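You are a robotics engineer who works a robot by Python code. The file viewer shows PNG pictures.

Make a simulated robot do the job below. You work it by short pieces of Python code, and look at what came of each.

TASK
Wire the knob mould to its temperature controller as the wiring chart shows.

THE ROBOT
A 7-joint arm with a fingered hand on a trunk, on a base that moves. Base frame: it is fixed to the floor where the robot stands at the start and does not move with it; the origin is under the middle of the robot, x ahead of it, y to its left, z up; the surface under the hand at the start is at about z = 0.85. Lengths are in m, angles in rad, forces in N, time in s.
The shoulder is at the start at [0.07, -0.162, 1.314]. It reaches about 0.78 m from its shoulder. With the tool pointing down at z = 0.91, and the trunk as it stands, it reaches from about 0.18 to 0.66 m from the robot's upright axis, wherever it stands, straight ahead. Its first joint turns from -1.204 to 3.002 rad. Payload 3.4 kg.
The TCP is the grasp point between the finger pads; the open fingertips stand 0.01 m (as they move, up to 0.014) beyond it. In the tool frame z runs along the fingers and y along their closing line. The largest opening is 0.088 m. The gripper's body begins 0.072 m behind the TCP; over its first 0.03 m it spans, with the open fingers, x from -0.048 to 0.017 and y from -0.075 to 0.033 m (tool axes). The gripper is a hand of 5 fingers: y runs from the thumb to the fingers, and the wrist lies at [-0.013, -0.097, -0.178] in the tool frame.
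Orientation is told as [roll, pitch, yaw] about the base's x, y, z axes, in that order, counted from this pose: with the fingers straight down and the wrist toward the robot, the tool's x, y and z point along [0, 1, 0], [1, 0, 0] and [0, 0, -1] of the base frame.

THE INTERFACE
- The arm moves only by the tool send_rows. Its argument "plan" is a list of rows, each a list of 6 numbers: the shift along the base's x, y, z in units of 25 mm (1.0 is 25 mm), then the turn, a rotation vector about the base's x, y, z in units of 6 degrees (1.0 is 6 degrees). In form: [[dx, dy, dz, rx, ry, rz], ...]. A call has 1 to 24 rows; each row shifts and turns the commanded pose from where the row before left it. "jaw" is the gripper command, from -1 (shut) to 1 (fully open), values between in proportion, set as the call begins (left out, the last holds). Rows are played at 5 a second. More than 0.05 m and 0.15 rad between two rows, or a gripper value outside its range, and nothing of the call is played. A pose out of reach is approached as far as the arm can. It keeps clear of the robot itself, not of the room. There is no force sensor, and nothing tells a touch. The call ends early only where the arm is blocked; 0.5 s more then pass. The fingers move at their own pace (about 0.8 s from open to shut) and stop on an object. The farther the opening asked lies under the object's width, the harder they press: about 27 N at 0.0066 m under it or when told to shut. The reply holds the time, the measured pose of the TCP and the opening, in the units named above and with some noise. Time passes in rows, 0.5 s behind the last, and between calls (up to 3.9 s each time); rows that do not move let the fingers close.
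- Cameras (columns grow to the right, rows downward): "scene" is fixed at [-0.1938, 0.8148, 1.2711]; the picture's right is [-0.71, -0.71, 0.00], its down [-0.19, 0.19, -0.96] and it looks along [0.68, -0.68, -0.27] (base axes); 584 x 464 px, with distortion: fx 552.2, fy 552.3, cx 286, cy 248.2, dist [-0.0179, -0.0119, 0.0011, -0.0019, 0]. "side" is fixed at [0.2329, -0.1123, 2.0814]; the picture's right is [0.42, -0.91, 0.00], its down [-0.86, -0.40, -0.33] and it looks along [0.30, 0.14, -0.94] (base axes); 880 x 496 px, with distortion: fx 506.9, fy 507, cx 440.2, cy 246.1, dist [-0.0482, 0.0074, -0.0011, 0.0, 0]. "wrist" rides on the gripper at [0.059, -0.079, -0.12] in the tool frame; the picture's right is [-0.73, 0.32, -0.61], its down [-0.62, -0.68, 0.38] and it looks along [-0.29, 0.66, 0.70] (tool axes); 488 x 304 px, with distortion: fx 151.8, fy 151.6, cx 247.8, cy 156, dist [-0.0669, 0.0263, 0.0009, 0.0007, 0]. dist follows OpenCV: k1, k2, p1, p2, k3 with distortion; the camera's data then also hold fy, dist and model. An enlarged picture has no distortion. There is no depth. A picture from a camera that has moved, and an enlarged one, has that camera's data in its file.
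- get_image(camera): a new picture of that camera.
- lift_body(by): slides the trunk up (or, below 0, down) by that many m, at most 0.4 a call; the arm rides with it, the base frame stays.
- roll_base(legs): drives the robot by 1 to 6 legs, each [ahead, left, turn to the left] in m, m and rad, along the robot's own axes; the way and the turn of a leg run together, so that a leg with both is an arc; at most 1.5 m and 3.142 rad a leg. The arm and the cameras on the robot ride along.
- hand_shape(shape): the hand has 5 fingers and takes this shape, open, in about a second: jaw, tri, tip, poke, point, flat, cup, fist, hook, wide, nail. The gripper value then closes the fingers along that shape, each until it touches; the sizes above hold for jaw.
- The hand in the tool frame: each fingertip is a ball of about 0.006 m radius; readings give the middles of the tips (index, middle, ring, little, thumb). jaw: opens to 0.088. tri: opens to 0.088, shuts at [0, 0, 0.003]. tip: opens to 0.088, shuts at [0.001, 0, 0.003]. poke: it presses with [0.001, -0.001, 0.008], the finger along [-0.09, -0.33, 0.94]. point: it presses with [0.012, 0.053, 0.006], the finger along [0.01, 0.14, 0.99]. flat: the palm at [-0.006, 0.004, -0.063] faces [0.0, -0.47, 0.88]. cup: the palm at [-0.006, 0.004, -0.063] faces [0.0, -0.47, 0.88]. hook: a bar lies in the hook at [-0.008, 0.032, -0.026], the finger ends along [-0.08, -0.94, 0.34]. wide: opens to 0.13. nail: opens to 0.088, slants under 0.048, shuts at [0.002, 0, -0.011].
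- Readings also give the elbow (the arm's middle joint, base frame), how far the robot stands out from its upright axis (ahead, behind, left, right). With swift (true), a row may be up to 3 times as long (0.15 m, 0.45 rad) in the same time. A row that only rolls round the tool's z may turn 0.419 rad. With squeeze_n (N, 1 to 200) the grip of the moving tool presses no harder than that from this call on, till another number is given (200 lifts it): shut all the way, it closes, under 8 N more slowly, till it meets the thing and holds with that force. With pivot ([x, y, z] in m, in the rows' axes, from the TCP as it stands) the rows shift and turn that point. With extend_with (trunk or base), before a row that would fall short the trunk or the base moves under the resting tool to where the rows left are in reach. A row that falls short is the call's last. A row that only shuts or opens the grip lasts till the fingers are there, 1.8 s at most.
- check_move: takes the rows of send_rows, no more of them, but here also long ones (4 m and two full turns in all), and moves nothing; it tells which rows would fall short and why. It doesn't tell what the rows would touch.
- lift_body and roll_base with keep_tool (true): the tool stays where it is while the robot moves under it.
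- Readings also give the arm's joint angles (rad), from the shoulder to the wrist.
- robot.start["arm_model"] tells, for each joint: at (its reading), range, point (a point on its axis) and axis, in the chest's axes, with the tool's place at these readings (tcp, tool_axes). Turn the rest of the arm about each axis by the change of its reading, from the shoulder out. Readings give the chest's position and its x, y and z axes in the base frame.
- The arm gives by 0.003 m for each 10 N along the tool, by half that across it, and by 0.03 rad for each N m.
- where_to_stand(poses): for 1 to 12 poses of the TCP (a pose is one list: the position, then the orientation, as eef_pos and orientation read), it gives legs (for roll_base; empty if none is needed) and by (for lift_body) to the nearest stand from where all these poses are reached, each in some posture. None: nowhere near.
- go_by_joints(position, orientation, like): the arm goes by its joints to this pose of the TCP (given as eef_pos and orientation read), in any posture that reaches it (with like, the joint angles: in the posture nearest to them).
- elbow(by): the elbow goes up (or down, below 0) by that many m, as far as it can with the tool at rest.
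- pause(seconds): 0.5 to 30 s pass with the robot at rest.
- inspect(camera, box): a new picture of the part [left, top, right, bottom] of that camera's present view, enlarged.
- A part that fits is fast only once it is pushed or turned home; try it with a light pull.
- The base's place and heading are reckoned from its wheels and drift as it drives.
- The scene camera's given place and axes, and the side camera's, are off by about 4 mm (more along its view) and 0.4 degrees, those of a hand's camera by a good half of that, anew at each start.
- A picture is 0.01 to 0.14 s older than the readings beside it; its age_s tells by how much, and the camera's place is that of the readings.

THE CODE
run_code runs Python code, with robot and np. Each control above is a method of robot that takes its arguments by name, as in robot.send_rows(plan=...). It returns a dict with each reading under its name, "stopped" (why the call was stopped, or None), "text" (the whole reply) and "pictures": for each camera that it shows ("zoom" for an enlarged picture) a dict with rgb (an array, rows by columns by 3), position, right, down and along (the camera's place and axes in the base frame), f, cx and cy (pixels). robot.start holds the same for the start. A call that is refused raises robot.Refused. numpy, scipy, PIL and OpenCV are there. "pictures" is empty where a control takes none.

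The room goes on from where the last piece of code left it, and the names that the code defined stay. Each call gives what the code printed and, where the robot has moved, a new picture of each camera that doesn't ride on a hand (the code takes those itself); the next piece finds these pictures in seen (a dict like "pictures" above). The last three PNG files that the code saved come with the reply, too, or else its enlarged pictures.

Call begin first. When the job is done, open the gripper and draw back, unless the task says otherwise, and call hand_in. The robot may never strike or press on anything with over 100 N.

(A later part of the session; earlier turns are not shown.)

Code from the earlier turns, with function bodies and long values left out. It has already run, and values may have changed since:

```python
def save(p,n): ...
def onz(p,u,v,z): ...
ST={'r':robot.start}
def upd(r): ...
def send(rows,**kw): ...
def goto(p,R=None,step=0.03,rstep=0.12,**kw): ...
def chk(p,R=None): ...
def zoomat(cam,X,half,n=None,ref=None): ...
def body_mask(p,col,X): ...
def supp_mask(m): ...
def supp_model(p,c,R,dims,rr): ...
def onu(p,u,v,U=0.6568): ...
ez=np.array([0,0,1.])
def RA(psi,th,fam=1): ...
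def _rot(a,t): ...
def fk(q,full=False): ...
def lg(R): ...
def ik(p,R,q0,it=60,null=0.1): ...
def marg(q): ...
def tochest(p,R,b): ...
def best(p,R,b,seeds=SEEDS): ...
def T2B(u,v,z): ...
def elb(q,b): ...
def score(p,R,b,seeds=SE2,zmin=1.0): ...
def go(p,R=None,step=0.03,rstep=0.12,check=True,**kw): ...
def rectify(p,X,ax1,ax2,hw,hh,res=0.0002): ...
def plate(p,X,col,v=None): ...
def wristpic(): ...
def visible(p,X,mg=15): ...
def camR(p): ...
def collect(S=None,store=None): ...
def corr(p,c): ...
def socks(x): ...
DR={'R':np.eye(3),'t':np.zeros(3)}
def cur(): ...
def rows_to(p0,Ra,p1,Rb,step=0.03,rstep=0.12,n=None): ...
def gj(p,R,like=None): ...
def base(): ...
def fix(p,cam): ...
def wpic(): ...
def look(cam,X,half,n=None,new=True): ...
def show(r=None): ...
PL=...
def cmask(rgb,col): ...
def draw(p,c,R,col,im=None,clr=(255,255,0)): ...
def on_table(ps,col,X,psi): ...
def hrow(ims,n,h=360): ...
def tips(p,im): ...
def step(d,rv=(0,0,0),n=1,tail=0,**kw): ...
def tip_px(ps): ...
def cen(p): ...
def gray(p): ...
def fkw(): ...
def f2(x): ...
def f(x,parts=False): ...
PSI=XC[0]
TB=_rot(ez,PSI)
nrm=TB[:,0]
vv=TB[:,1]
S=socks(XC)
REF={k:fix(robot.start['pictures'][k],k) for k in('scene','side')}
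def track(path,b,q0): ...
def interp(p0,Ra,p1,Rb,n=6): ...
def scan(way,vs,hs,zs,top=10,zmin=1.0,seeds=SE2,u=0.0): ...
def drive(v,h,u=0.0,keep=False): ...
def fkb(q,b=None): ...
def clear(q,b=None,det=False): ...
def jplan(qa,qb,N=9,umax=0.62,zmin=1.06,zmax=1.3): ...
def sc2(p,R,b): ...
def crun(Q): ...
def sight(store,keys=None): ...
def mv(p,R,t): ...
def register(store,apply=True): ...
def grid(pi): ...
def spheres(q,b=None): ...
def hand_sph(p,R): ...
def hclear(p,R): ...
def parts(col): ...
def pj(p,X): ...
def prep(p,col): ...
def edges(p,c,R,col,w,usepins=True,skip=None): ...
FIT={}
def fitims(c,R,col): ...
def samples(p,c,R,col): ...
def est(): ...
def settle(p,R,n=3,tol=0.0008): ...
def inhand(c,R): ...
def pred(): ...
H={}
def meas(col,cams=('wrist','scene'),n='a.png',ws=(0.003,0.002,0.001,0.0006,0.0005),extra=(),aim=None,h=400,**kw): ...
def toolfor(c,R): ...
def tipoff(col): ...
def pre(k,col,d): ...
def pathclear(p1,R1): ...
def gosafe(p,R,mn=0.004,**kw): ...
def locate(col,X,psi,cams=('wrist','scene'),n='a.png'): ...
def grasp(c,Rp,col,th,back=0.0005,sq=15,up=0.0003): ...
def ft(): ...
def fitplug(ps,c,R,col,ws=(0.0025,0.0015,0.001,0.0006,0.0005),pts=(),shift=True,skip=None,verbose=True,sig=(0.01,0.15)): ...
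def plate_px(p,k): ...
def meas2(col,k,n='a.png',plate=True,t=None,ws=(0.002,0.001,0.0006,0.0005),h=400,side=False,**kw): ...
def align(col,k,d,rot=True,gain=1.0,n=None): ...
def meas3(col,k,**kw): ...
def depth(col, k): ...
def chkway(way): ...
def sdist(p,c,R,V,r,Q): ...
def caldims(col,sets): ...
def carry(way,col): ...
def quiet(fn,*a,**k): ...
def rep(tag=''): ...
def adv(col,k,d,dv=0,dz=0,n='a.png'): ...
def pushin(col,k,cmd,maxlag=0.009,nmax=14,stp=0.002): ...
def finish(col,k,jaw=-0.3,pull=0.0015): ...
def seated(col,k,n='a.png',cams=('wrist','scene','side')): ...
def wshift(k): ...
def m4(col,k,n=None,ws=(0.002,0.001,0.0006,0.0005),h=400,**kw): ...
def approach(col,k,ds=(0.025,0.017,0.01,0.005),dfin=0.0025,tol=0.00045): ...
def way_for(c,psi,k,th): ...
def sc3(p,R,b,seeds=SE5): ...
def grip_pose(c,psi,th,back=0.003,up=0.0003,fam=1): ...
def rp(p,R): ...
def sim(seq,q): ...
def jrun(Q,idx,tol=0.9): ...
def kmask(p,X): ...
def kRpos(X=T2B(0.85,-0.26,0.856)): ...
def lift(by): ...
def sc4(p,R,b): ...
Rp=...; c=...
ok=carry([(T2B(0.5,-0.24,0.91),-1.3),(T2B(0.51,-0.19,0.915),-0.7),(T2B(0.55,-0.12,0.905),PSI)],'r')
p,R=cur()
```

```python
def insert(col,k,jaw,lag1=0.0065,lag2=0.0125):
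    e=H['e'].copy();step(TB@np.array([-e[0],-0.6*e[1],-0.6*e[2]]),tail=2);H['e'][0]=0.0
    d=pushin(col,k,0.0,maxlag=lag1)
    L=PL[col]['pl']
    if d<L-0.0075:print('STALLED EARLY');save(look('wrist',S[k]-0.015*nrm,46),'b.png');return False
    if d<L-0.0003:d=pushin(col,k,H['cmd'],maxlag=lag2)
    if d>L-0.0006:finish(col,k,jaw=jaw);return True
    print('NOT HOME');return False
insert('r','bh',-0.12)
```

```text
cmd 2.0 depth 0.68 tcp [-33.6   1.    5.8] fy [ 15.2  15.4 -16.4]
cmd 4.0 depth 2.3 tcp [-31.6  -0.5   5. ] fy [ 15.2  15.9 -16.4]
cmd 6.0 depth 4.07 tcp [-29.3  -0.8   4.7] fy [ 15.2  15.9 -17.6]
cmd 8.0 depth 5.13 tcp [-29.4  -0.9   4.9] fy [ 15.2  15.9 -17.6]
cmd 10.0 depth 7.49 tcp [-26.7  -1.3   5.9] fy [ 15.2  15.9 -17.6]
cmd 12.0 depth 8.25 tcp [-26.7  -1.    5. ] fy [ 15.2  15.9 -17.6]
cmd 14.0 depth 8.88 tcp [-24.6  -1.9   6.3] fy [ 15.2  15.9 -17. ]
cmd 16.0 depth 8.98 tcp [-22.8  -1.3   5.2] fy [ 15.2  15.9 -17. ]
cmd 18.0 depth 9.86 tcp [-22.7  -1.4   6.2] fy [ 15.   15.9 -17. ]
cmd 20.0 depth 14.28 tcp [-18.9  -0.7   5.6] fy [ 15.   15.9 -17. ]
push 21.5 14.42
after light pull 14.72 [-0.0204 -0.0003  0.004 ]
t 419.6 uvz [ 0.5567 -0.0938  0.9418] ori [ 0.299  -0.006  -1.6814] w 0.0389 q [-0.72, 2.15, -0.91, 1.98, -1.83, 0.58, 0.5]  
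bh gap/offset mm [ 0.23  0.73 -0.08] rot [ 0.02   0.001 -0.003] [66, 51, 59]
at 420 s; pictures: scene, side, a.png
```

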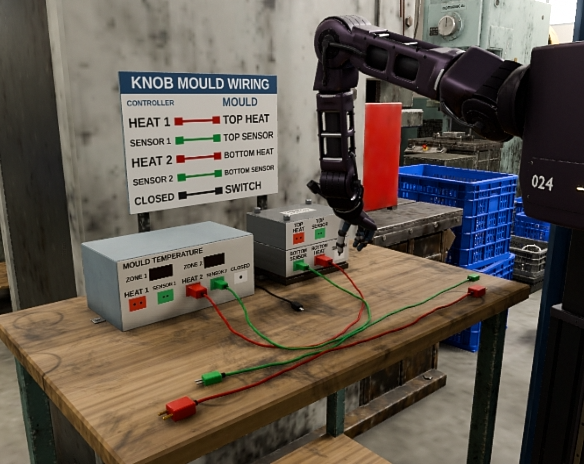

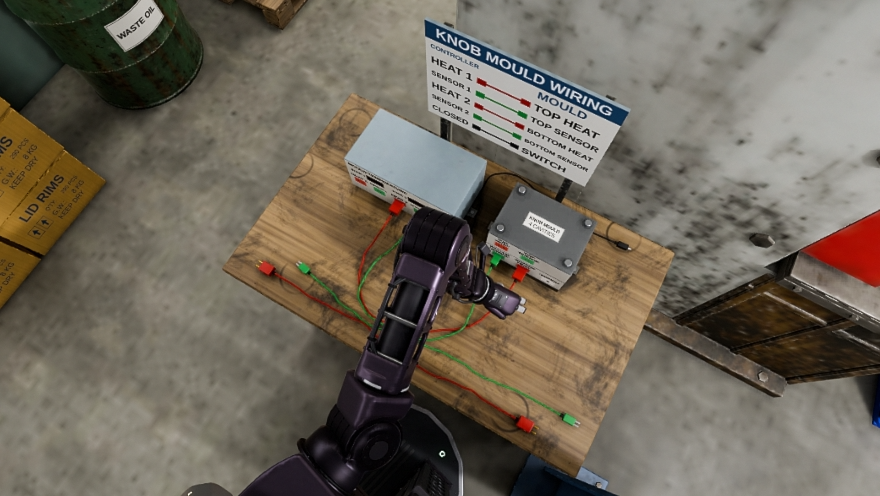

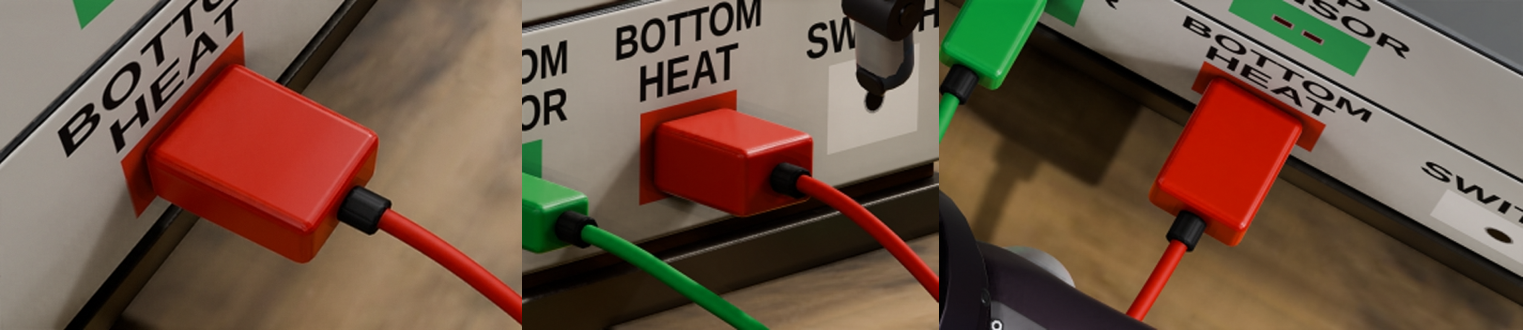

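```python
p=look('side',T2B(0.848,-0.28,0.856),30);c,Rp=fitplug([p],T2B(0.8495,-0.2845,0.856),_rot(ez,-1.6),'k',ws=(0.004,0.002,0.001,0.0006),sig=(0.004,0.05));hrow(fitims(c,Rp,'k'),'a.png',300)
c=onz(p,*pj(p,c)[0],0.856);psi=np.arctan2(Rp[1,0],Rp[0,0]);KR=(c,psi);print(TB.T@c,psi)
pg,Rg=grip_pose(c,psi,-0.15,0.0,fam=-1);print(hclear(pg,Rg))
b1=(0.028,-0.15,1.05,1.09);b2=(0.028,-0.15,1.05,1.30);b3=(0.028,-0.15,1.05,1.44);b4=(-0.12,-0.12,1.05,1.44);b5=(-0.12,-0.12,1.05,1.28)
xy=T2B(*b1[:2],0)
for seed in ([0.5,1.7,-1.0,0.7,-1.6,0.7,-2.3],[0.5,1.7,-1.0,0.7,1.5,-0.7,0.8]):
    q0,e=ik(*tochest(pg,Rg,(xy[0],xy[1],*b1[2:])),seed);print(np.round(q0,2),e,clear(q0,(xy[0],xy[1],*b1[2:]),True))
    q=sim([(b1,pg,Rg),(b2,pg+[0,0,0.21],Rg),(b3,T2B(0.72,-0.08,1.2),Rg),(b4,T2B(0.56,-0.04,1.25),Rg),(b4,T2B(0.47,-0.15,1.2),Rg),(b5,T2B(0.5,-0.3,1.02),RA(-1.3,-.15,-1)),(b5,T2B(0.5,-0.27,0.865),RA(-1.1,-.15,-1))],q0)
```

```text
plug uvz [ 0.8486 -0.2873  0.8556] rpy [ 0.063  0.002 -1.509] n [(49, 17)] med 0.046 along 0.0 perp [0. 0. 0.]
[ 0.8485 -0.2872  0.856 ] -1.5871511458039587
[0.099 0.093 0.067 0.03  0.036]
[ 0.25  1.46 -0.13  0.22 -1.37  0.89 -3.  ] 0.1438187450917496 (np.float64(0.03855339631364339), (np.int64(2), np.int64(19)))
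[0.03, -0.15, 1.05, 1.3] [ 0.85 -0.29  1.07] m -1 clr 0.04 [0.2, 1.4, 0.1, 0.2, -1.6, 0.9, -3.0]
[0.03, -0.15, 1.05, 1.44] [ 0.72 -0.08  1.2 ] m 0.0 clr 0.054 [-0.7, 1.2, 0.8, 1.6, -2.3, 1.1, -2.1]
[-0.12, -0.12, 1.05, 1.44] [ 0.56 -0.04  1.25] m 0.13 clr 0.12 [-0.8, 1.3, 1.0, 1.7, -2.2, 1.3, -2.1]
[-0.12, -0.12, 1.05, 1.44] [ 0.47 -0.15  1.2 ] m 0.11 clr 0.042 [-1.0, 0.8, 1.2, 2.1, -2.3, 1.3, -2.3]
[-0.12, -0.12, 1.05, 1.28] [ 0.5  -0.3   1.02] m -1 clr 0.016 [-1.2, 0.7, 1.4, 1.5, -1.6, 1.0, -3.0]
[-0.12, -0.12, 1.05, 1.28] [ 0.5  -0.27  0.86] m -1 clr 0.018 [-0.8, 0.7, 1.0, 1.1, -1.6, 0.9, -3.0]
[ 0.47  1.48 -0.67  0.2   2.11 -0.86 -0.36] 0.009117075649322499 (np.float64(0.03285313684306611), (np.int64(2), np.int64(19)))
[0.03, -0.15, 1.05, 1.3] [ 0.85 -0.29  1.07] m -1 clr 0.039 [0.5, 1.5, -0.6, 0.2, 2.1, -0.9, -0.4]
[0.03, -0.15, 1.05, 1.44] [ 0.72 -0.08  1.2 ] m 0.19 clr 0.054 [-0.7, 2.4, -0.8, 1.6, 2.2, 0.2, 1.1]
[-0.12, -0.12, 1.05, 1.44] [ 0.56 -0.04  1.25] m 0.13 clr 0.121 [-0.5, 2.4, -0.8, 1.7, 2.3, 0.1, 0.9]
[-0.12, -0.12, 1.05, 1.44] [ 0.47 -0.15  1.2 ] m 0.11 clr 0.243 [-0.4, 2.4, -1.2, 2.1, 2.4, 0.5, 0.6]
[-0.12, -0.12, 1.05, 1.28] [ 0.5  -0.3   1.02] m 0.29 clr 0.107 [0.1, 2.1, -1.8, 1.5, 1.4, 0.7, 1.1]
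[-0.12, -0.12, 1.05, 1.28] [ 0.5  -0.27  0.86] m 0.58 clr 0.054 [0.0, 1.6, -1.7, 1.2, 1.4, 0.8, 0.9]
at 420 s; pictures: a.png
```

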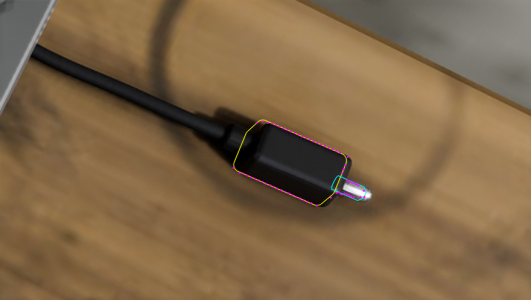

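```python
KR=(T2B(0.8485,-0.289,0.856),-1.587)
def kr_pose(c,psi,roll=0.1):
    p,R=grip_pose(c,psi,-0.15,0.0,up=0.0008,fam=-1);a=np.array([np.cos(psi),np.sin(psi),0]);Rr=_rot(a,roll)
    if (Rr@R)[:,2]@nrm<R[:,2]@nrm:Rr=_rot(a,-roll)
    tip=p+R@[0,0,0.004];R=Rr@R;return tip-R@[0,0,0.004],R
pg,Rg=kr_pose(*KR);print(TB.T@pg,hclear(pg,Rg))
xy=T2B(0.035,-0.16,0)
for z in (1.05,1.1,1.15):
    bb=(xy[0],xy[1],0.95,z);q0,e=ik(*tochest(pg,Rg,bb),[0.5,1.7,-1.0,0.7,1.5,-0.7,0.8]);print(z,np.round(q0,2),round(e,4),clear(q0,bb,True))
gosafe(T2B(0.52,-0.1,1.02),RA(-0.3,0.25));lift(0.08);show()
qa=np.array(ST['r']['joint angles'])
p=T2B(0.6,-0.1,1.14);R=RA(-1.45,-0.15,-1)
qb,e=ik(*tochest(p,R,base()),[-0.3,2.2,-1.0,1.8,1.6,-0.5,1.0]);print(qb,e)
Q=jplan(qa,qb,N=8,umax=0.62,zmin=1.12,zmax=1.3)
```

```text
[ 0.8481 -0.2895  0.8617] [0.099 0.095 0.072 0.037 0.039]
1.05 [ 0.85  1.65 -1.15  0.74  1.98 -0.66  0.  ] 0.0 (np.float64(0.03737514430065983), (np.int64(6), np.int64(18)))
1.1 [ 0.84  1.58 -1.35  0.67  2.23 -0.54 -0.13] 0.0 (np.float64(0.037375144307546654), (np.int64(6), np.int64(18)))
1.15 [ 0.3   1.43 -0.71  0.51  2.21 -0.54 -0.25] 0.0 (np.float64(0.03737515130379268), (np.int64(6), np.int64(18)))
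t 422.2 uvz [ 0.5202 -0.0982  1.0995] ori [ 0.253  -0.001  -1.8684] w 0.0389 q [-0.5, 2.39, -1.11, 2.15, -1.36, 0.54, 0.16]  
[ 0.6915  2.4501 -1.8133  1.9108  1.0085  0.0039  1.4147] 7.310590141239058e-14
[-0.5   2.39 -1.11  2.15 -1.36  0.54  0.16] [ 0.52 -0.1   1.1 ] [0.42 0.04 1.52] 0.209
[-0.33  2.38 -1.23  2.06 -1.07  0.52  0.32] [ 0.54 -0.11  1.12] [0.41 0.01 1.54] 0.207
[-0.19  2.37 -1.33  2.01 -0.78  0.45  0.48] [ 0.55 -0.11  1.12] [ 0.41 -0.02  1.54] 0.199
[-0.05  2.37 -1.42  1.98 -0.48  0.37  0.64] [ 0.56 -0.1   1.12] [ 0.4  -0.05  1.55] 0.189
[ 0.09  2.36 -1.51  1.95 -0.19  0.29  0.79] [ 0.57 -0.1   1.12] [ 0.39 -0.08  1.54] 0.18
[ 0.23  2.36 -1.6   1.93  0.11  0.22  0.95] [ 0.58 -0.1   1.12] [ 0.39 -0.11  1.54] 0.171
[ 0.37  2.37 -1.68  1.91  0.41  0.14  1.1 ] [ 0.59 -0.1   1.12] [ 0.38 -0.14  1.53] 0.169
[ 0.52  2.37 -1.75  1.89  0.71  0.07  1.26] [ 0.6  -0.09  1.12] [ 0.37 -0.17  1.52] 0.171
[ 0.69  2.45 -1.81  1.91  1.01  0.    1.41] [ 0.6  -0.1   1.14] [ 0.34 -0.2   1.51] 0.179
at 422 s; pictures: scene, side
```

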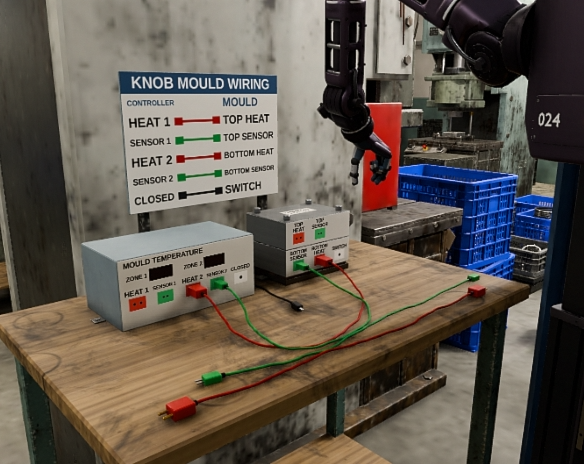

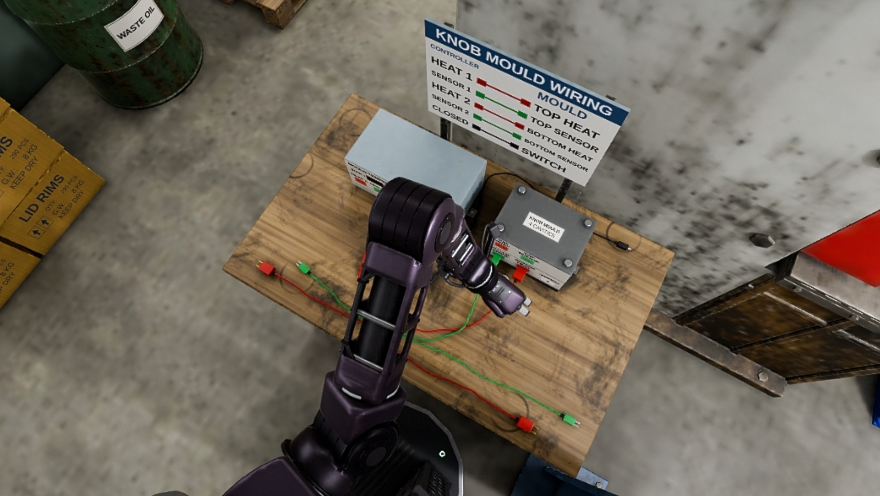

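```python
ok=jrun(Q,[3,6,8],tol=1.2)
if ok:
    gosafe(T2B(0.69,0.12,1.12),RA(-1.3,-0.15,-1));show();print(TB.T@np.array(ST['r']['elbow']))
    q=np.array(ST['r']['joint angles']);xy=T2B(0.028,-0.16,0);print('after drive',clear(q,(xy[0],xy[1],0.95,base()[3]),True),TB.T@fkb(q,(xy[0],xy[1],0.95,base()[3]))[0])
```

```text
t 424.3 uvz [ 0.5597 -0.1024  1.1205] ori [0.147  0.722  2.8286] w 0.0389 q [-0.06, 2.37, -1.43, 1.99, -0.5, 0.36, 0.65]  
t 425.9 uvz [ 0.5851 -0.0948  1.1256] ori [-0.319   0.282   1.0476] w 0.0389 q [0.38, 2.38, -1.67, 1.93, 0.36, 0.13, 1.16]  
t 427.2 uvz [ 0.5983 -0.0989  1.1436] ori [0.155  0.001  0.1126] w 0.0389 q [0.7, 2.47, -1.81, 1.93, 0.84, -0.01, 1.59]  
t 429.4 uvz [0.6918 0.1186 1.1233] ori [0.146  0.002  0.2796] w 0.0389 q [-0.28, 2.16, -0.94, 1.54, 1.2, 0.07, 1.68]  
[ 0.4539 -0.0103  1.4896]
after drive (np.float64(0.11546091588865068), (np.int64(5), np.int64(18))) [ 0.7355 -0.2149  1.1252]
at 429 s; pictures: scene, side
```

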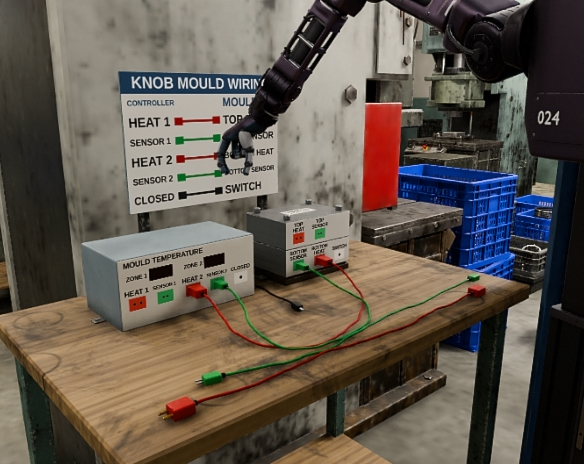

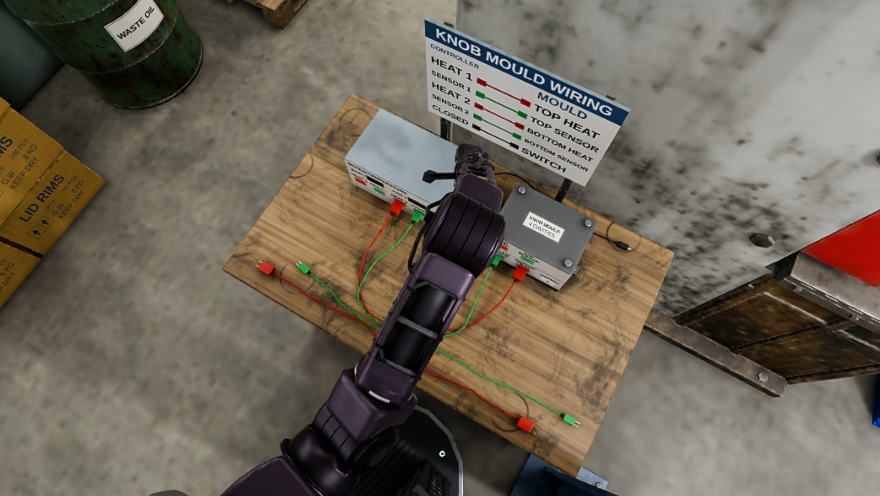

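```python
drive(-0.155,0.95,u=0.025);show()
gosafe(T2B(0.76,-0.32,1.14),Rg);show();print(TB.T@np.array(ST['r']['elbow']))
lift(-0.14);show()
r=upd(robot.lift_body(by=-0.1,keep_tool=True));show();q=np.array(ST['r']['joint angles']);print(base()[3],clear(q,det=True))
chkway([(pg-0.02*vv+[0,0,0.08],Rg),(pg+[0,0,0.03],Rg),(pg,Rg)])
pw=look('wrist',KR[0],60);hrow([draw(pw,KR[0],_rot(ez,KR[1]),'k'),REF['wrist']['rgb']],'a.png',330)
```

```text
base uv [ 0.0232 -0.1567  0.    ] (np.float64(0.9584803852393023), np.float64(1.3477233501250143))
t 431.8 uvz [ 0.7313 -0.2059  1.1224] ori [ 0.145   0.002  -0.0104] w 0.0389 q [-0.28, 2.16, -0.94, 1.54, 1.2, 0.07, 1.68]  
t 433.1 uvz [ 0.758  -0.3222  1.1396] ori [ 0.15   -0.097  -0.0154] w 0.0389 q [-0.13, 2.08, -1.3, 1.3, 1.17, 0.37, 1.65]  
[ 0.4502 -0.2951  1.4719]
t 435.3 uvz [ 0.7583 -0.3203  1.0006] ori [ 0.146  -0.098  -0.0174] w 0.0389 q [-0.13, 2.08, -1.3, 1.3, 1.16, 0.36, 1.66]  
t 437.4 uvz [ 0.7583 -0.32    1.0008] ori [ 0.148  -0.098  -0.0174] w 0.0389 q [-0.26, 2.3, -1.38, 1.29, 1.08, 0.58, 1.93]  
1.1093233501250144 (np.float64(0.13025573630246123), (np.int64(3), np.int64(19)))
n/leg 8 every row is in reach
at 437 s; pictures: scene, side, a.png
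```

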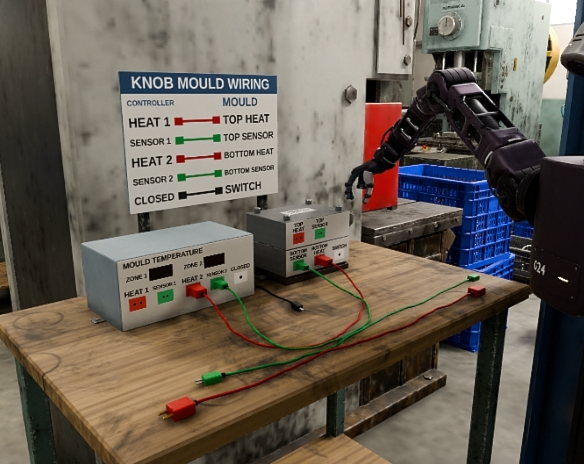

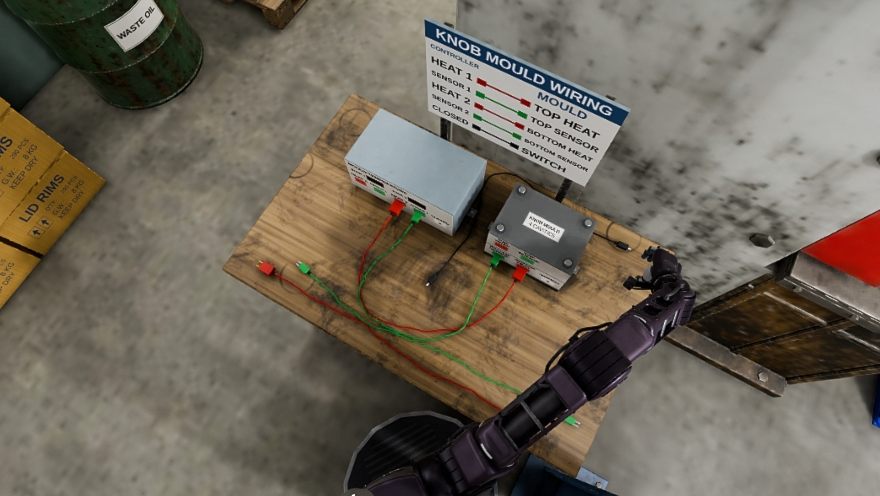

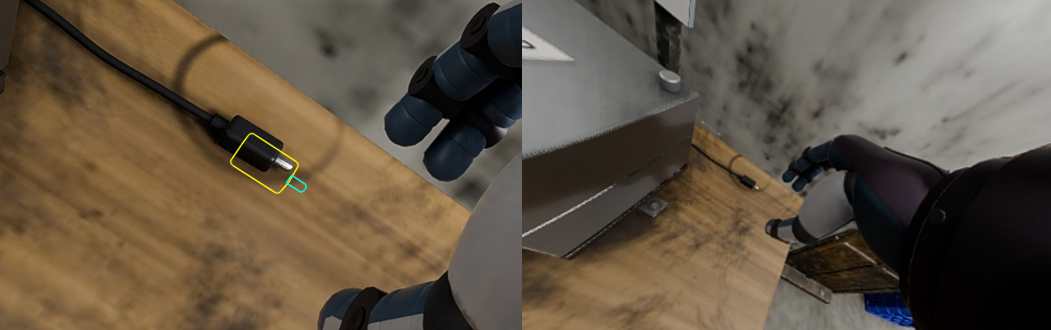

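```python
k_=308/330;Xa=onz(pw,293*k_,167*k_,0.856);Xp=KR[0]+_rot(ez,KR[1])[:,0]*tipoff('k');d=Xp-Xa;d[2]=0;print(TB.T@d);DR['t']=DR['t']+d
if chkway([(pg-0.01*vv+[0,0,0.07],Rg),(pg+[0,0,0.03],Rg),(pg,Rg)]):
    gosafe(pg-0.01*vv+[0,0,0.07],Rg,jaw=-0.25);gosafe(pg+[0,0,0.035],Rg);show();print(clear(np.array(ST['r']['joint angles']),det=True))
    pw=look('wrist',KR[0],46);c,Rp=fitplug([pw],KR[0],_rot(ez,KR[1]),'k',ws=(0.003,0.002,0.001,0.0006),sig=(0.003,0.02))
    c=onz(pw,*pj(pw,c)[0],0.856);print(TB.T@(c-KR[0]));hrow([draw(pw,KR[0],_rot(ez,KR[1]),'k'),draw(pw,c,Rp,'k')],'a.png',330)
```

```text
[-0.0063 -0.0107  0.    ]
n/leg 8 would fall short: row 21 (row 21: joint 1 at its end (1 is at the shoulder); short by 0.005 m and 0.0 rad; another posture of the arm reaches the last pose; with extend_with the robot looks for a place from which the rows are in reach)
at 437 s; pictures: scene, side
```

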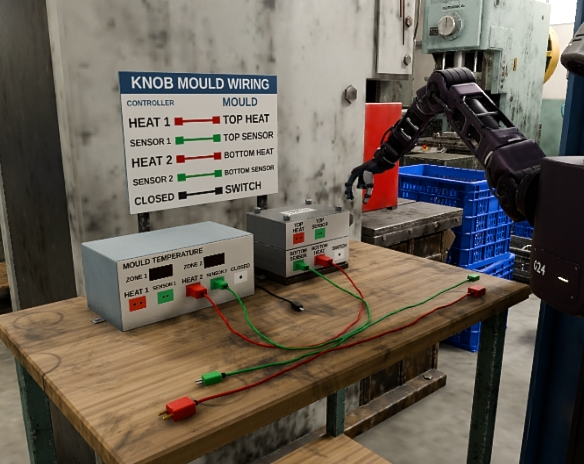

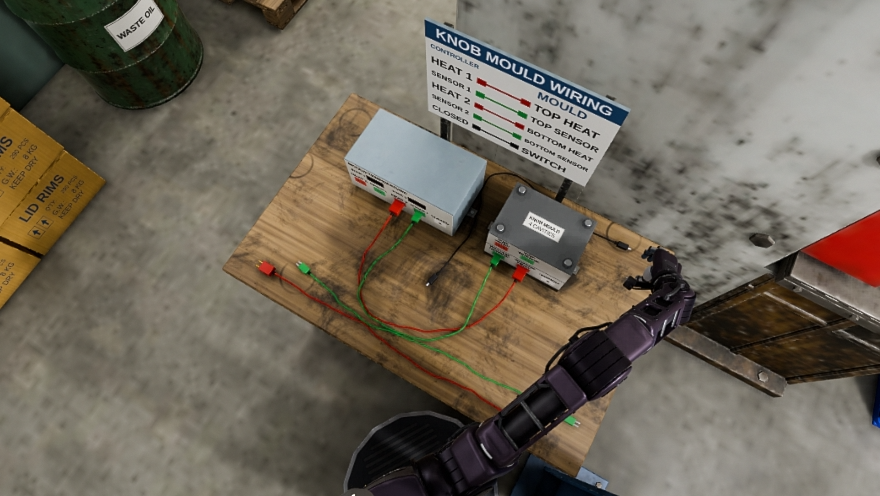

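```python
b=base();uv=TB.T@np.r_[b[:2],0];print(uv)
drive(uv[1],b[2],u=uv[0]+0.012);lift(-0.025);show()
if chkway([(pg-0.01*vv+[0,0,0.07],Rg),(pg+[0,0,0.03],Rg),(pg,Rg)]):
    gosafe(pg-0.01*vv+[0,0,0.07],Rg,jaw=-0.25);gosafe(pg+[0,0,0.035],Rg);show();print(clear(np.array(ST['r']['joint angles']),det=True))
    pw=look('wrist',KR[0],46);c,Rp=fitplug([pw],KR[0],_rot(ez,KR[1]),'k',ws=(0.003,0.002,0.001,0.0006),sig=(0.003,0.02))
    c=onz(pw,*pj(pw,c)[0],0.856);print(TB.T@(c-KR[0]));hrow([draw(pw,KR[0],_rot(ez,KR[1]),'k'),draw(pw,c,Rp,'k')],'a.png',330)
```

```text
[ 0.0156 -0.1664  0.    ]
base uv [ 0.0273 -0.167   0.    ] (np.float64(0.9587600709431918), np.float64(1.1079233501250143))
t 439.6 uvz [ 0.7637 -0.3302  0.9758] ori [ 0.148  -0.098  -0.0174] w 0.0389 q [-0.26, 2.3, -1.38, 1.29, 1.08, 0.58, 1.93]  
n/leg 8 every row is in reach
t 442.5 uvz [ 0.8492 -0.2883  0.896 ] ori [ 0.155  -0.102  -0.0174] w 0.0315 q [-0.87, 2.0, -0.87, 0.7, 0.96, 0.61, 2.28]  
(np.float64(0.0391001528225339), (np.int64(6), np.int64(18)))
plug uvz [ 0.8474 -0.2882  0.8541] rpy [ 0.007 -0.011 -1.489] n [(45, 4)] med 0.025 along -0.0 perp [ 0. -0.  0.]
[-0.0021  0.0012  0.    ]
at 442 s; pictures: scene, side, a.png
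```

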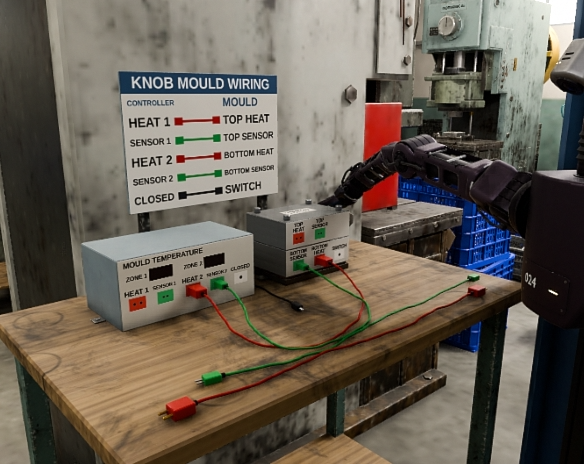

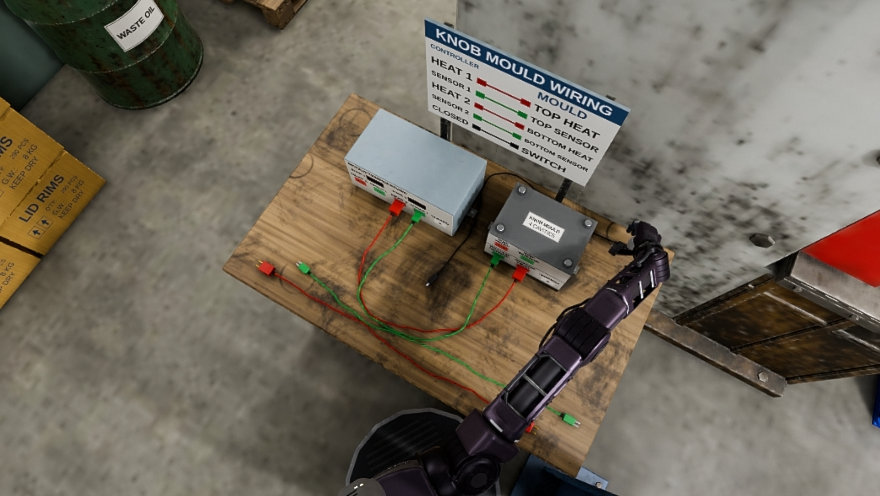

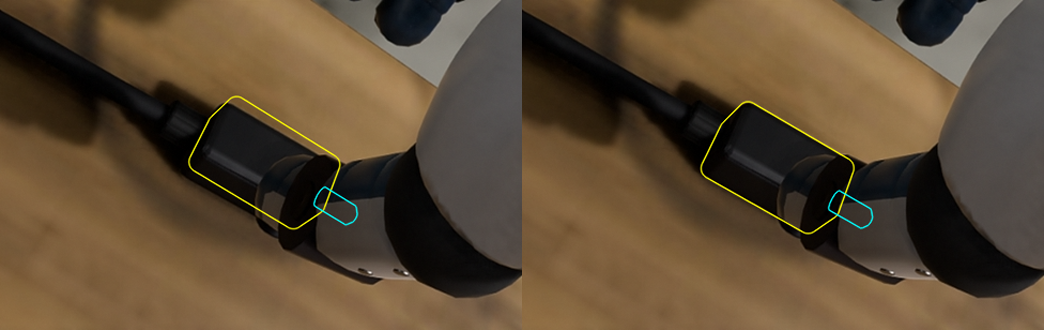

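```python
pg,Rg=kr_pose(c,-1.57)
gosafe(pg+[0,0,0.004],Rg,step=0.008);settle(pg+[0,0,0.002],Rg);step([0,0,-0.002],tail=1);show()
H['x'],H['R']=inhand(c,Rp)
send([[0]*6]*2,jaw=-1,squeeze_n=14);ft()
lift(0.02);upd(robot.pause(seconds=1));ft();show()
c_,R_=pred();hrow([draw(look('wrist',c_,46),c_,R_,'k'),look('side',c_+[0,0,0.03],50)['rgb']],'a.png',330)
```

```text
settle err [-0.2 -0.3 -0.3]
t 446.0 uvz [ 0.8478 -0.2879  0.8611] ori [ 0.145  -0.099   0.0006] w 0.0315 q [-0.95, 1.93, -0.69, 0.68, 0.87, 0.55, 2.25]  
in hand [-0.5 -1.9  4.9] [3.049 0.155 3.138]
w 0.008 [[7.6, 9.4, 3.5], [-8.0, 9.3, 4.0], [-0.6, -11.3, 3.0]]
w 0.006 [[7.0, 9.3, 2.8], [-5.0, 9.1, 3.6], [-0.1, -12.9, 3.0]]
t 449.5 uvz [ 0.8466 -0.2882  0.8814] ori [ 0.145  -0.099   0.0006] w 0.006 q [-0.9, 1.93, -0.7, 0.7, 0.82, 0.54, 2.27]
at 449 s; pictures: scene, side, a.png
```

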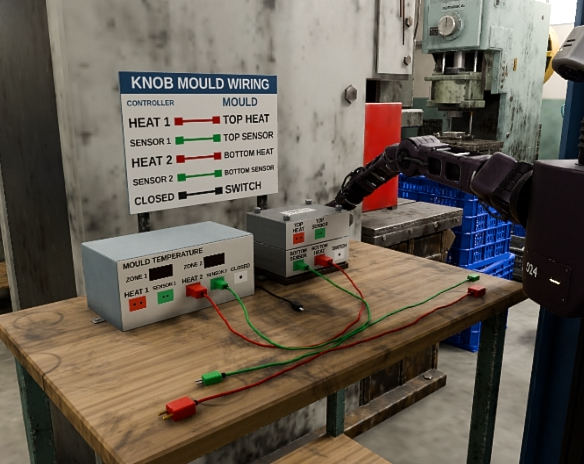

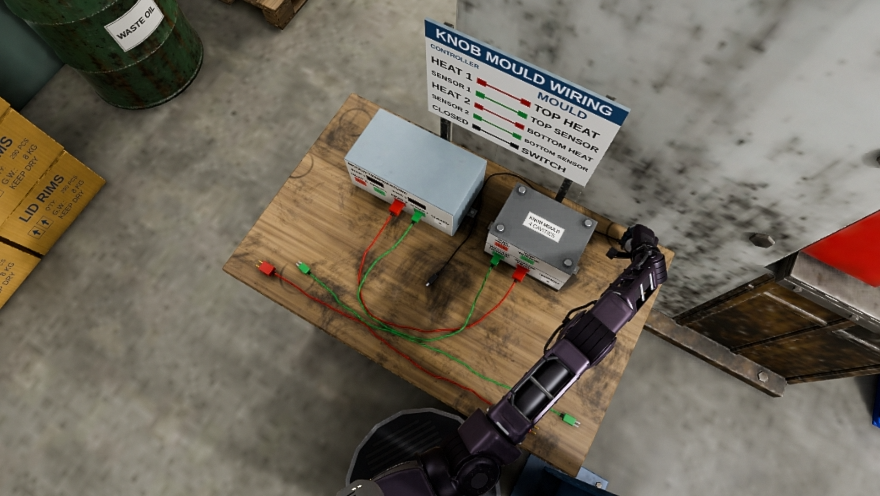

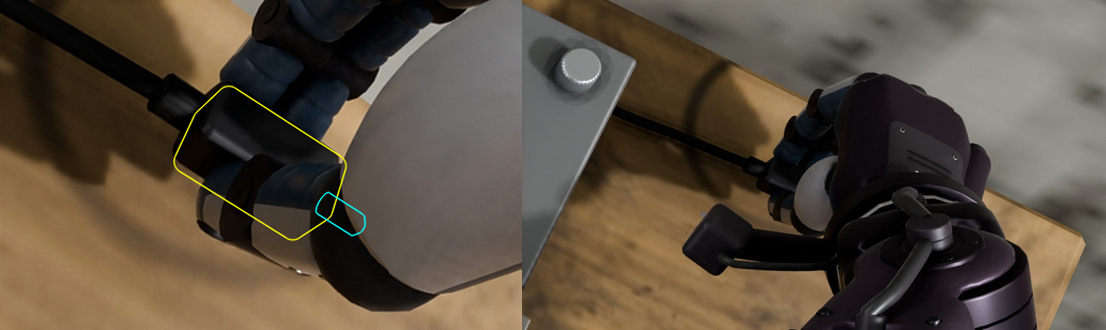

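```python
R=cur()[1]
lift(0.09);gosafe(T2B(0.82,-0.26,0.975),R,step=0.015);lift(0.09);show();ft()
gosafe(T2B(0.77,-0.17,1.07),R,step=0.015);lift(0.1);show();ft()
gosafe(T2B(0.70,-0.06,1.16),R,step=0.015);show();ft();print(base()[3],TB.T@np.array(ST['r']['elbow']))
hrow([look('scene',T2B(0.72,0.0,1.02),110)['rgb'],look('side',T2B(0.72,0.0,0.95),130)['rgb']],'a.png',360)
```

```text
t 454.1 uvz [ 0.822  -0.2617  1.0645] ori [ 0.144  -0.097   0.0026] w 0.0063 q [-0.58, 2.03, -0.85, 1.04, 0.88, 0.34, 2.08]  
w 0.0063 [[7.7, 10.7, 3.1], [-6.7, 8.0, 2.0], [0.9, -12.4, 3.1]]
t 458.4 uvz [ 0.7673 -0.1684  1.1715] ori [ 0.141  -0.099  -0.0004] w 0.0057 q [-0.3, 2.11, -0.73, 1.5, 0.92, -0.11, 1.9]  
w 0.0057 [[7.7, 10.7, 3.1], [-6.7, 8.0, 2.0], [1.6, -10.7, 2.8]]
t 460.6 uvz [ 0.699  -0.0608  1.1601] ori [ 0.152  -0.096  -0.0014] w 0.0063 q [-0.33, 2.04, -0.37, 1.82, 0.77, -0.6, 2.04]  
w 0.0063 [[5.9, 10.2, 3.4], [-6.2, 8.3, 3.8], [1.3, -12.2, 3.4]]
1.3836233501250144 [ 0.4789 -0.2583  1.5004]
at 461 s; pictures: scene, side, a.png
```

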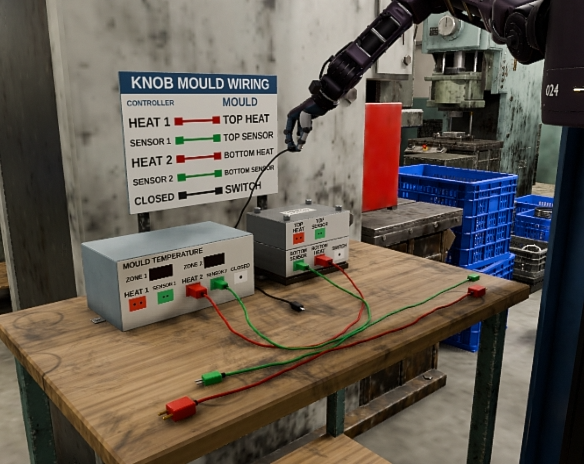

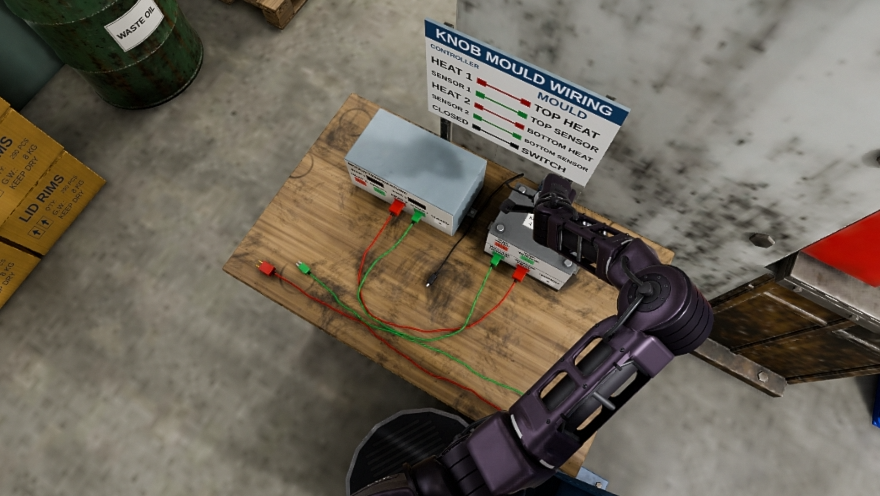

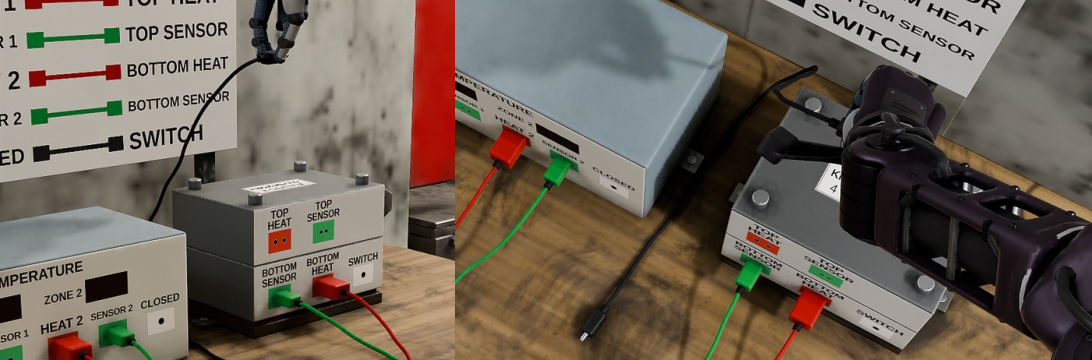

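```python
R=cur()[1];lift(0.065)
b=base();uv=TB.T@np.r_[b[:2],0]
drive(uv[1]+0.07,b[2],u=uv[0]-0.08);show()
gosafe(cur()[0]+[0,0,0.05],R,step=0.015);show()
drive(uv[1]+0.07,b[2],u=uv[0]-0.2);show();ft()
hrow([look('scene',T2B(0.6,0.03,1.04),130)['rgb'],look('side',T2B(0.6,0.03,0.9),130)['rgb']],'a.png',360)
```

```text
base uv [-0.052  -0.0963  0.    ] (np.float64(0.9650608283969327), np.float64(1.4492233501250142))
t 465.2 uvz [0.6184 0.0136 1.226 ] ori [ 0.158  -0.095   0.0056] w 0.0068 q [-0.34, 2.04, -0.37, 1.81, 0.77, -0.59, 2.04]  
t 466.5 uvz [0.6171 0.014  1.2743] ori [ 0.152  -0.097   0.0006] w 0.0068 q [-0.25, 2.2, -0.44, 1.83, 0.96, -0.52, 1.96]  
base uv [-0.1705 -0.0984  0.    ] (np.float64(0.9670606080487139), np.float64(1.4485233501250143))
t 468.4 uvz [0.4999 0.015  1.2747] ori [ 0.149  -0.098   0.0016] w 0.0068 q [-0.26, 2.2, -0.44, 1.83, 0.96, -0.52, 1.96]  
w 0.0068 [[7.7, 10.5, 2.6], [-7.0, 7.9, 3.6], [1.3, -12.2, 3.4]]
at 468 s; pictures: scene, side, a.png
```

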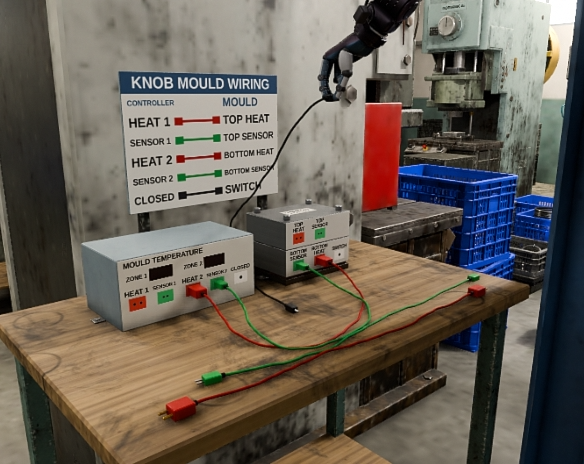

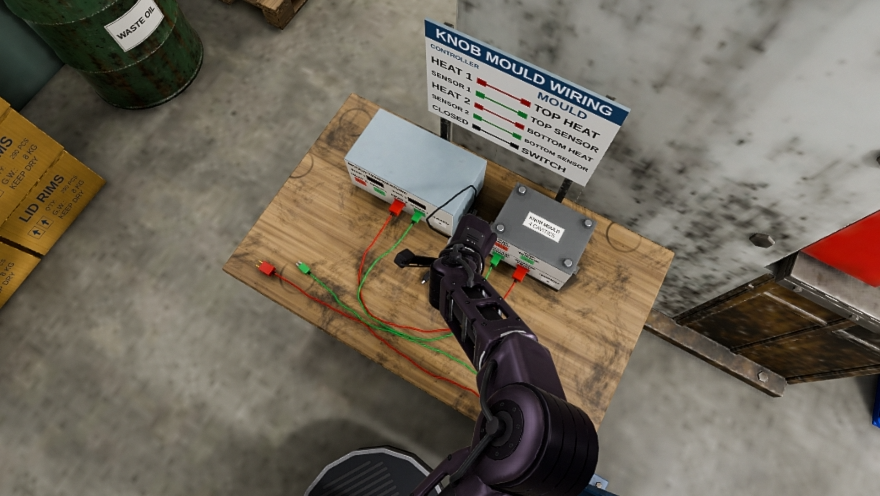

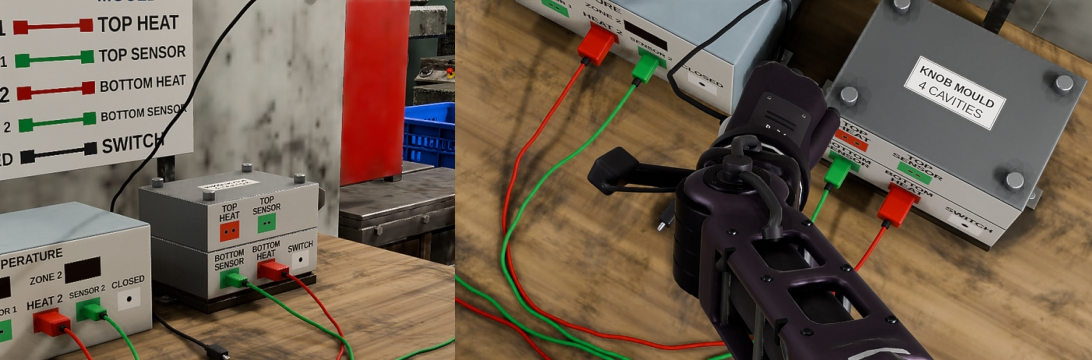

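```python
b=base();uv=TB.T@np.r_[b[:2],0]
drive(uv[1],b[2],u=uv[0]-0.13);show();ft()
hrow([look('scene',T2B(0.55,0.03,1.02),130)['rgb'],look('side',T2B(0.56,0.05,0.9),110)['rgb']],'a.png',360)
```

```text
base uv [-0.3014 -0.0961  0.    ] (np.float64(0.9706410646479697), np.float64(1.4482233501250144))
t 470.8 uvz [0.3688 0.0189 1.2748] ori [ 0.151  -0.097   0.0066] w 0.0068 q [-0.26, 2.2, -0.44, 1.83, 0.96, -0.52, 1.96]  
w 0.0068 [[7.7, 10.5, 2.6], [-7.0, 7.9, 3.6], [1.3, -12.2, 3.4]]
at 471 s; pictures: scene, side, a.png
```

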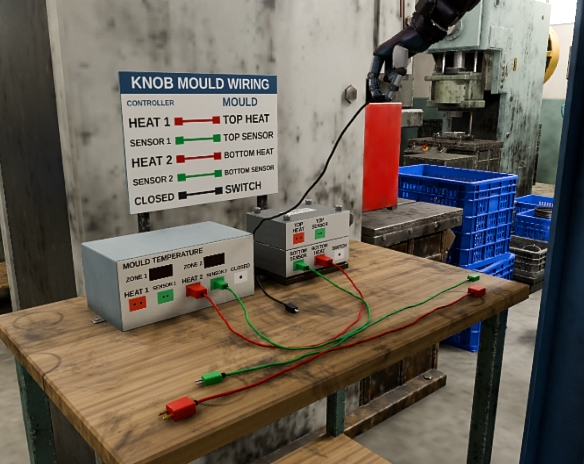

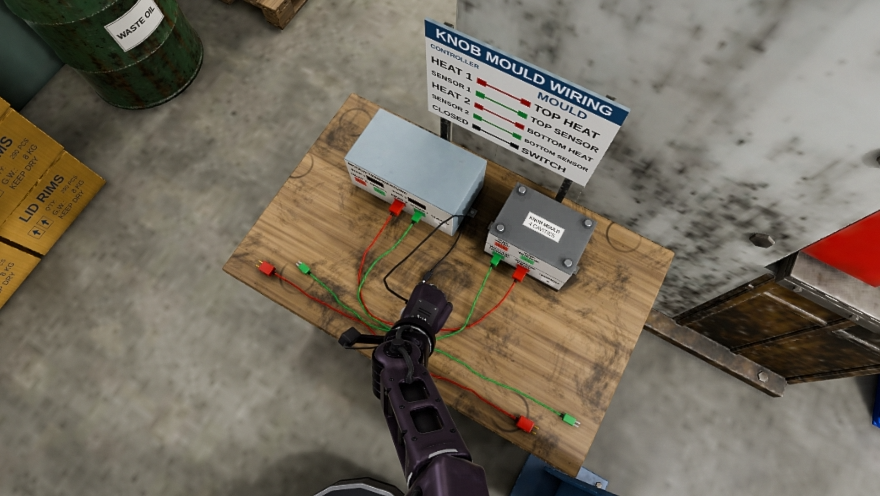

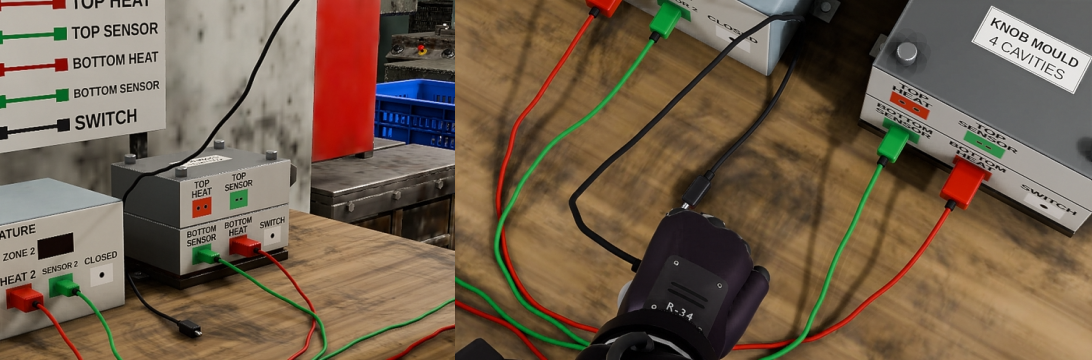

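```python
def gos(p,R,mn=0.04,n=3,**kw):
    p0,Ra=cur()
    for pp,RR in interp(p0,Ra,np.array(p),R,n):
        go(pp,RR,**kw);cl=clear(np.array(ST['r']['joint angles']),det=True)
        if cl[0]<mn:print('LOW CLEARANCE',cl);return False
    show();print('clear',round(cl[0],3),'elbow',TB.T@np.array(ST['r']['elbow']));return True
R=cur()[1]
gos(T2B(0.35,-0.14,1.28),R,step=0.02) and gos(T2B(0.38,-0.28,1.24),R,step=0.02);ft()
hrow([look('scene',T2B(0.55,-0.05,1.0),130)['rgb'],look('side',T2B(0.56,0.0,0.9),110)['rgb']],'a.png',360)
```

```text
t 475.3 uvz [ 0.3458 -0.1386  1.2778] ori [ 0.153  -0.097   0.0066] w 0.0068 q [0.32, 2.27, -1.16, 1.95, 0.71, -0.27, 1.93]  
clear 0.134 elbow [ 0.0763 -0.2571  1.6226]
t 479.3 uvz [ 0.3814 -0.2823  1.2381] ori [ 0.144  -0.096   0.0086] w 0.0052 q [0.52, 2.16, -1.6, 1.53, 0.62, 0.14, 1.82]  
clear 0.097 elbow [ 0.0769 -0.2921  1.578 ]
w 0.0052 [[6.9, 8.8, 2.3], [-5.3, 8.3, 3.0], [0.0, -11.7, 2.5]]
at 479 s; pictures: scene, side, a.png
```

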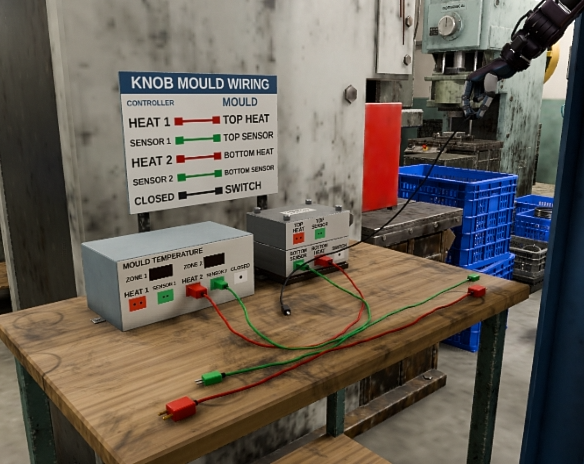

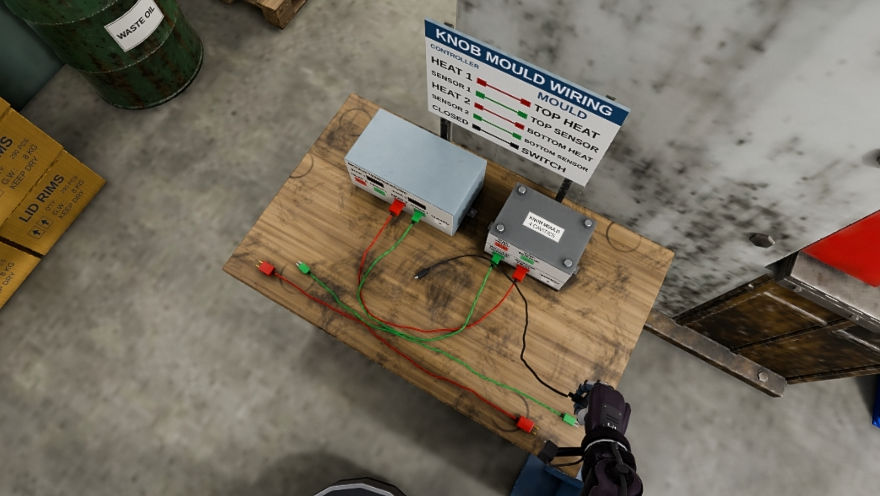

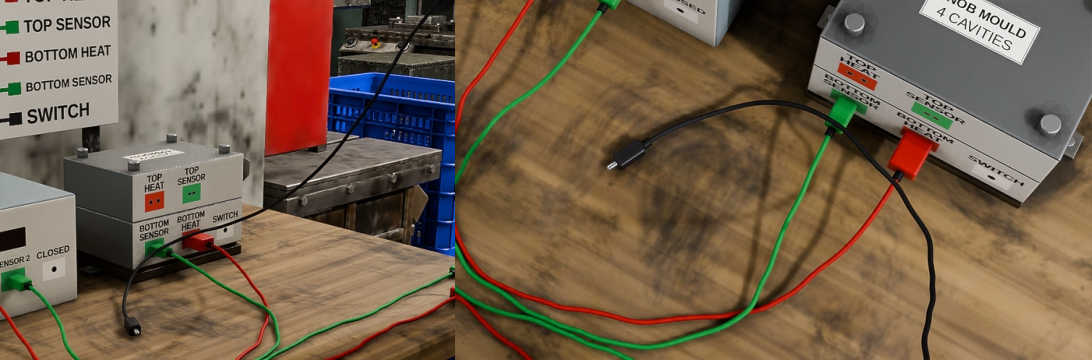

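```python
R=RA(-1.2,-0.15,-1)
way=[(T2B(0.28,-0.24,1.2),R),(T2B(0.18,-0.19,1.12),R)]
if chkway(way):
    gos(*way[0],step=0.02) and gos(*way[1],step=0.02)
ft();hrow([look('scene',T2B(0.45,-0.05,0.95),130)['rgb'],look('side',T2B(0.48,0.0,0.9),130)['rgb']],'a.png',360)
```

```text
n/leg 12 every row is in reach
t 483.7 uvz [ 0.2799 -0.2408  1.1985] ori [ 0.148  -0.004   0.3676] w 0.006 q [0.72, 2.24, -1.75, 1.81, 0.39, 0.19, 1.66]  
clear 0.068 elbow [ 0.0406 -0.3196  1.5712]
LOW CLEARANCE (np.float64(0.029420251917727847), (np.int64(9), np.int64(4)))
w 0.006 [[8.2, 10.6, 4.5], [-5.4, 7.9, 1.9], [0.8, -12.1, 3.0]]
at 486 s; pictures: scene, side, a.png
```

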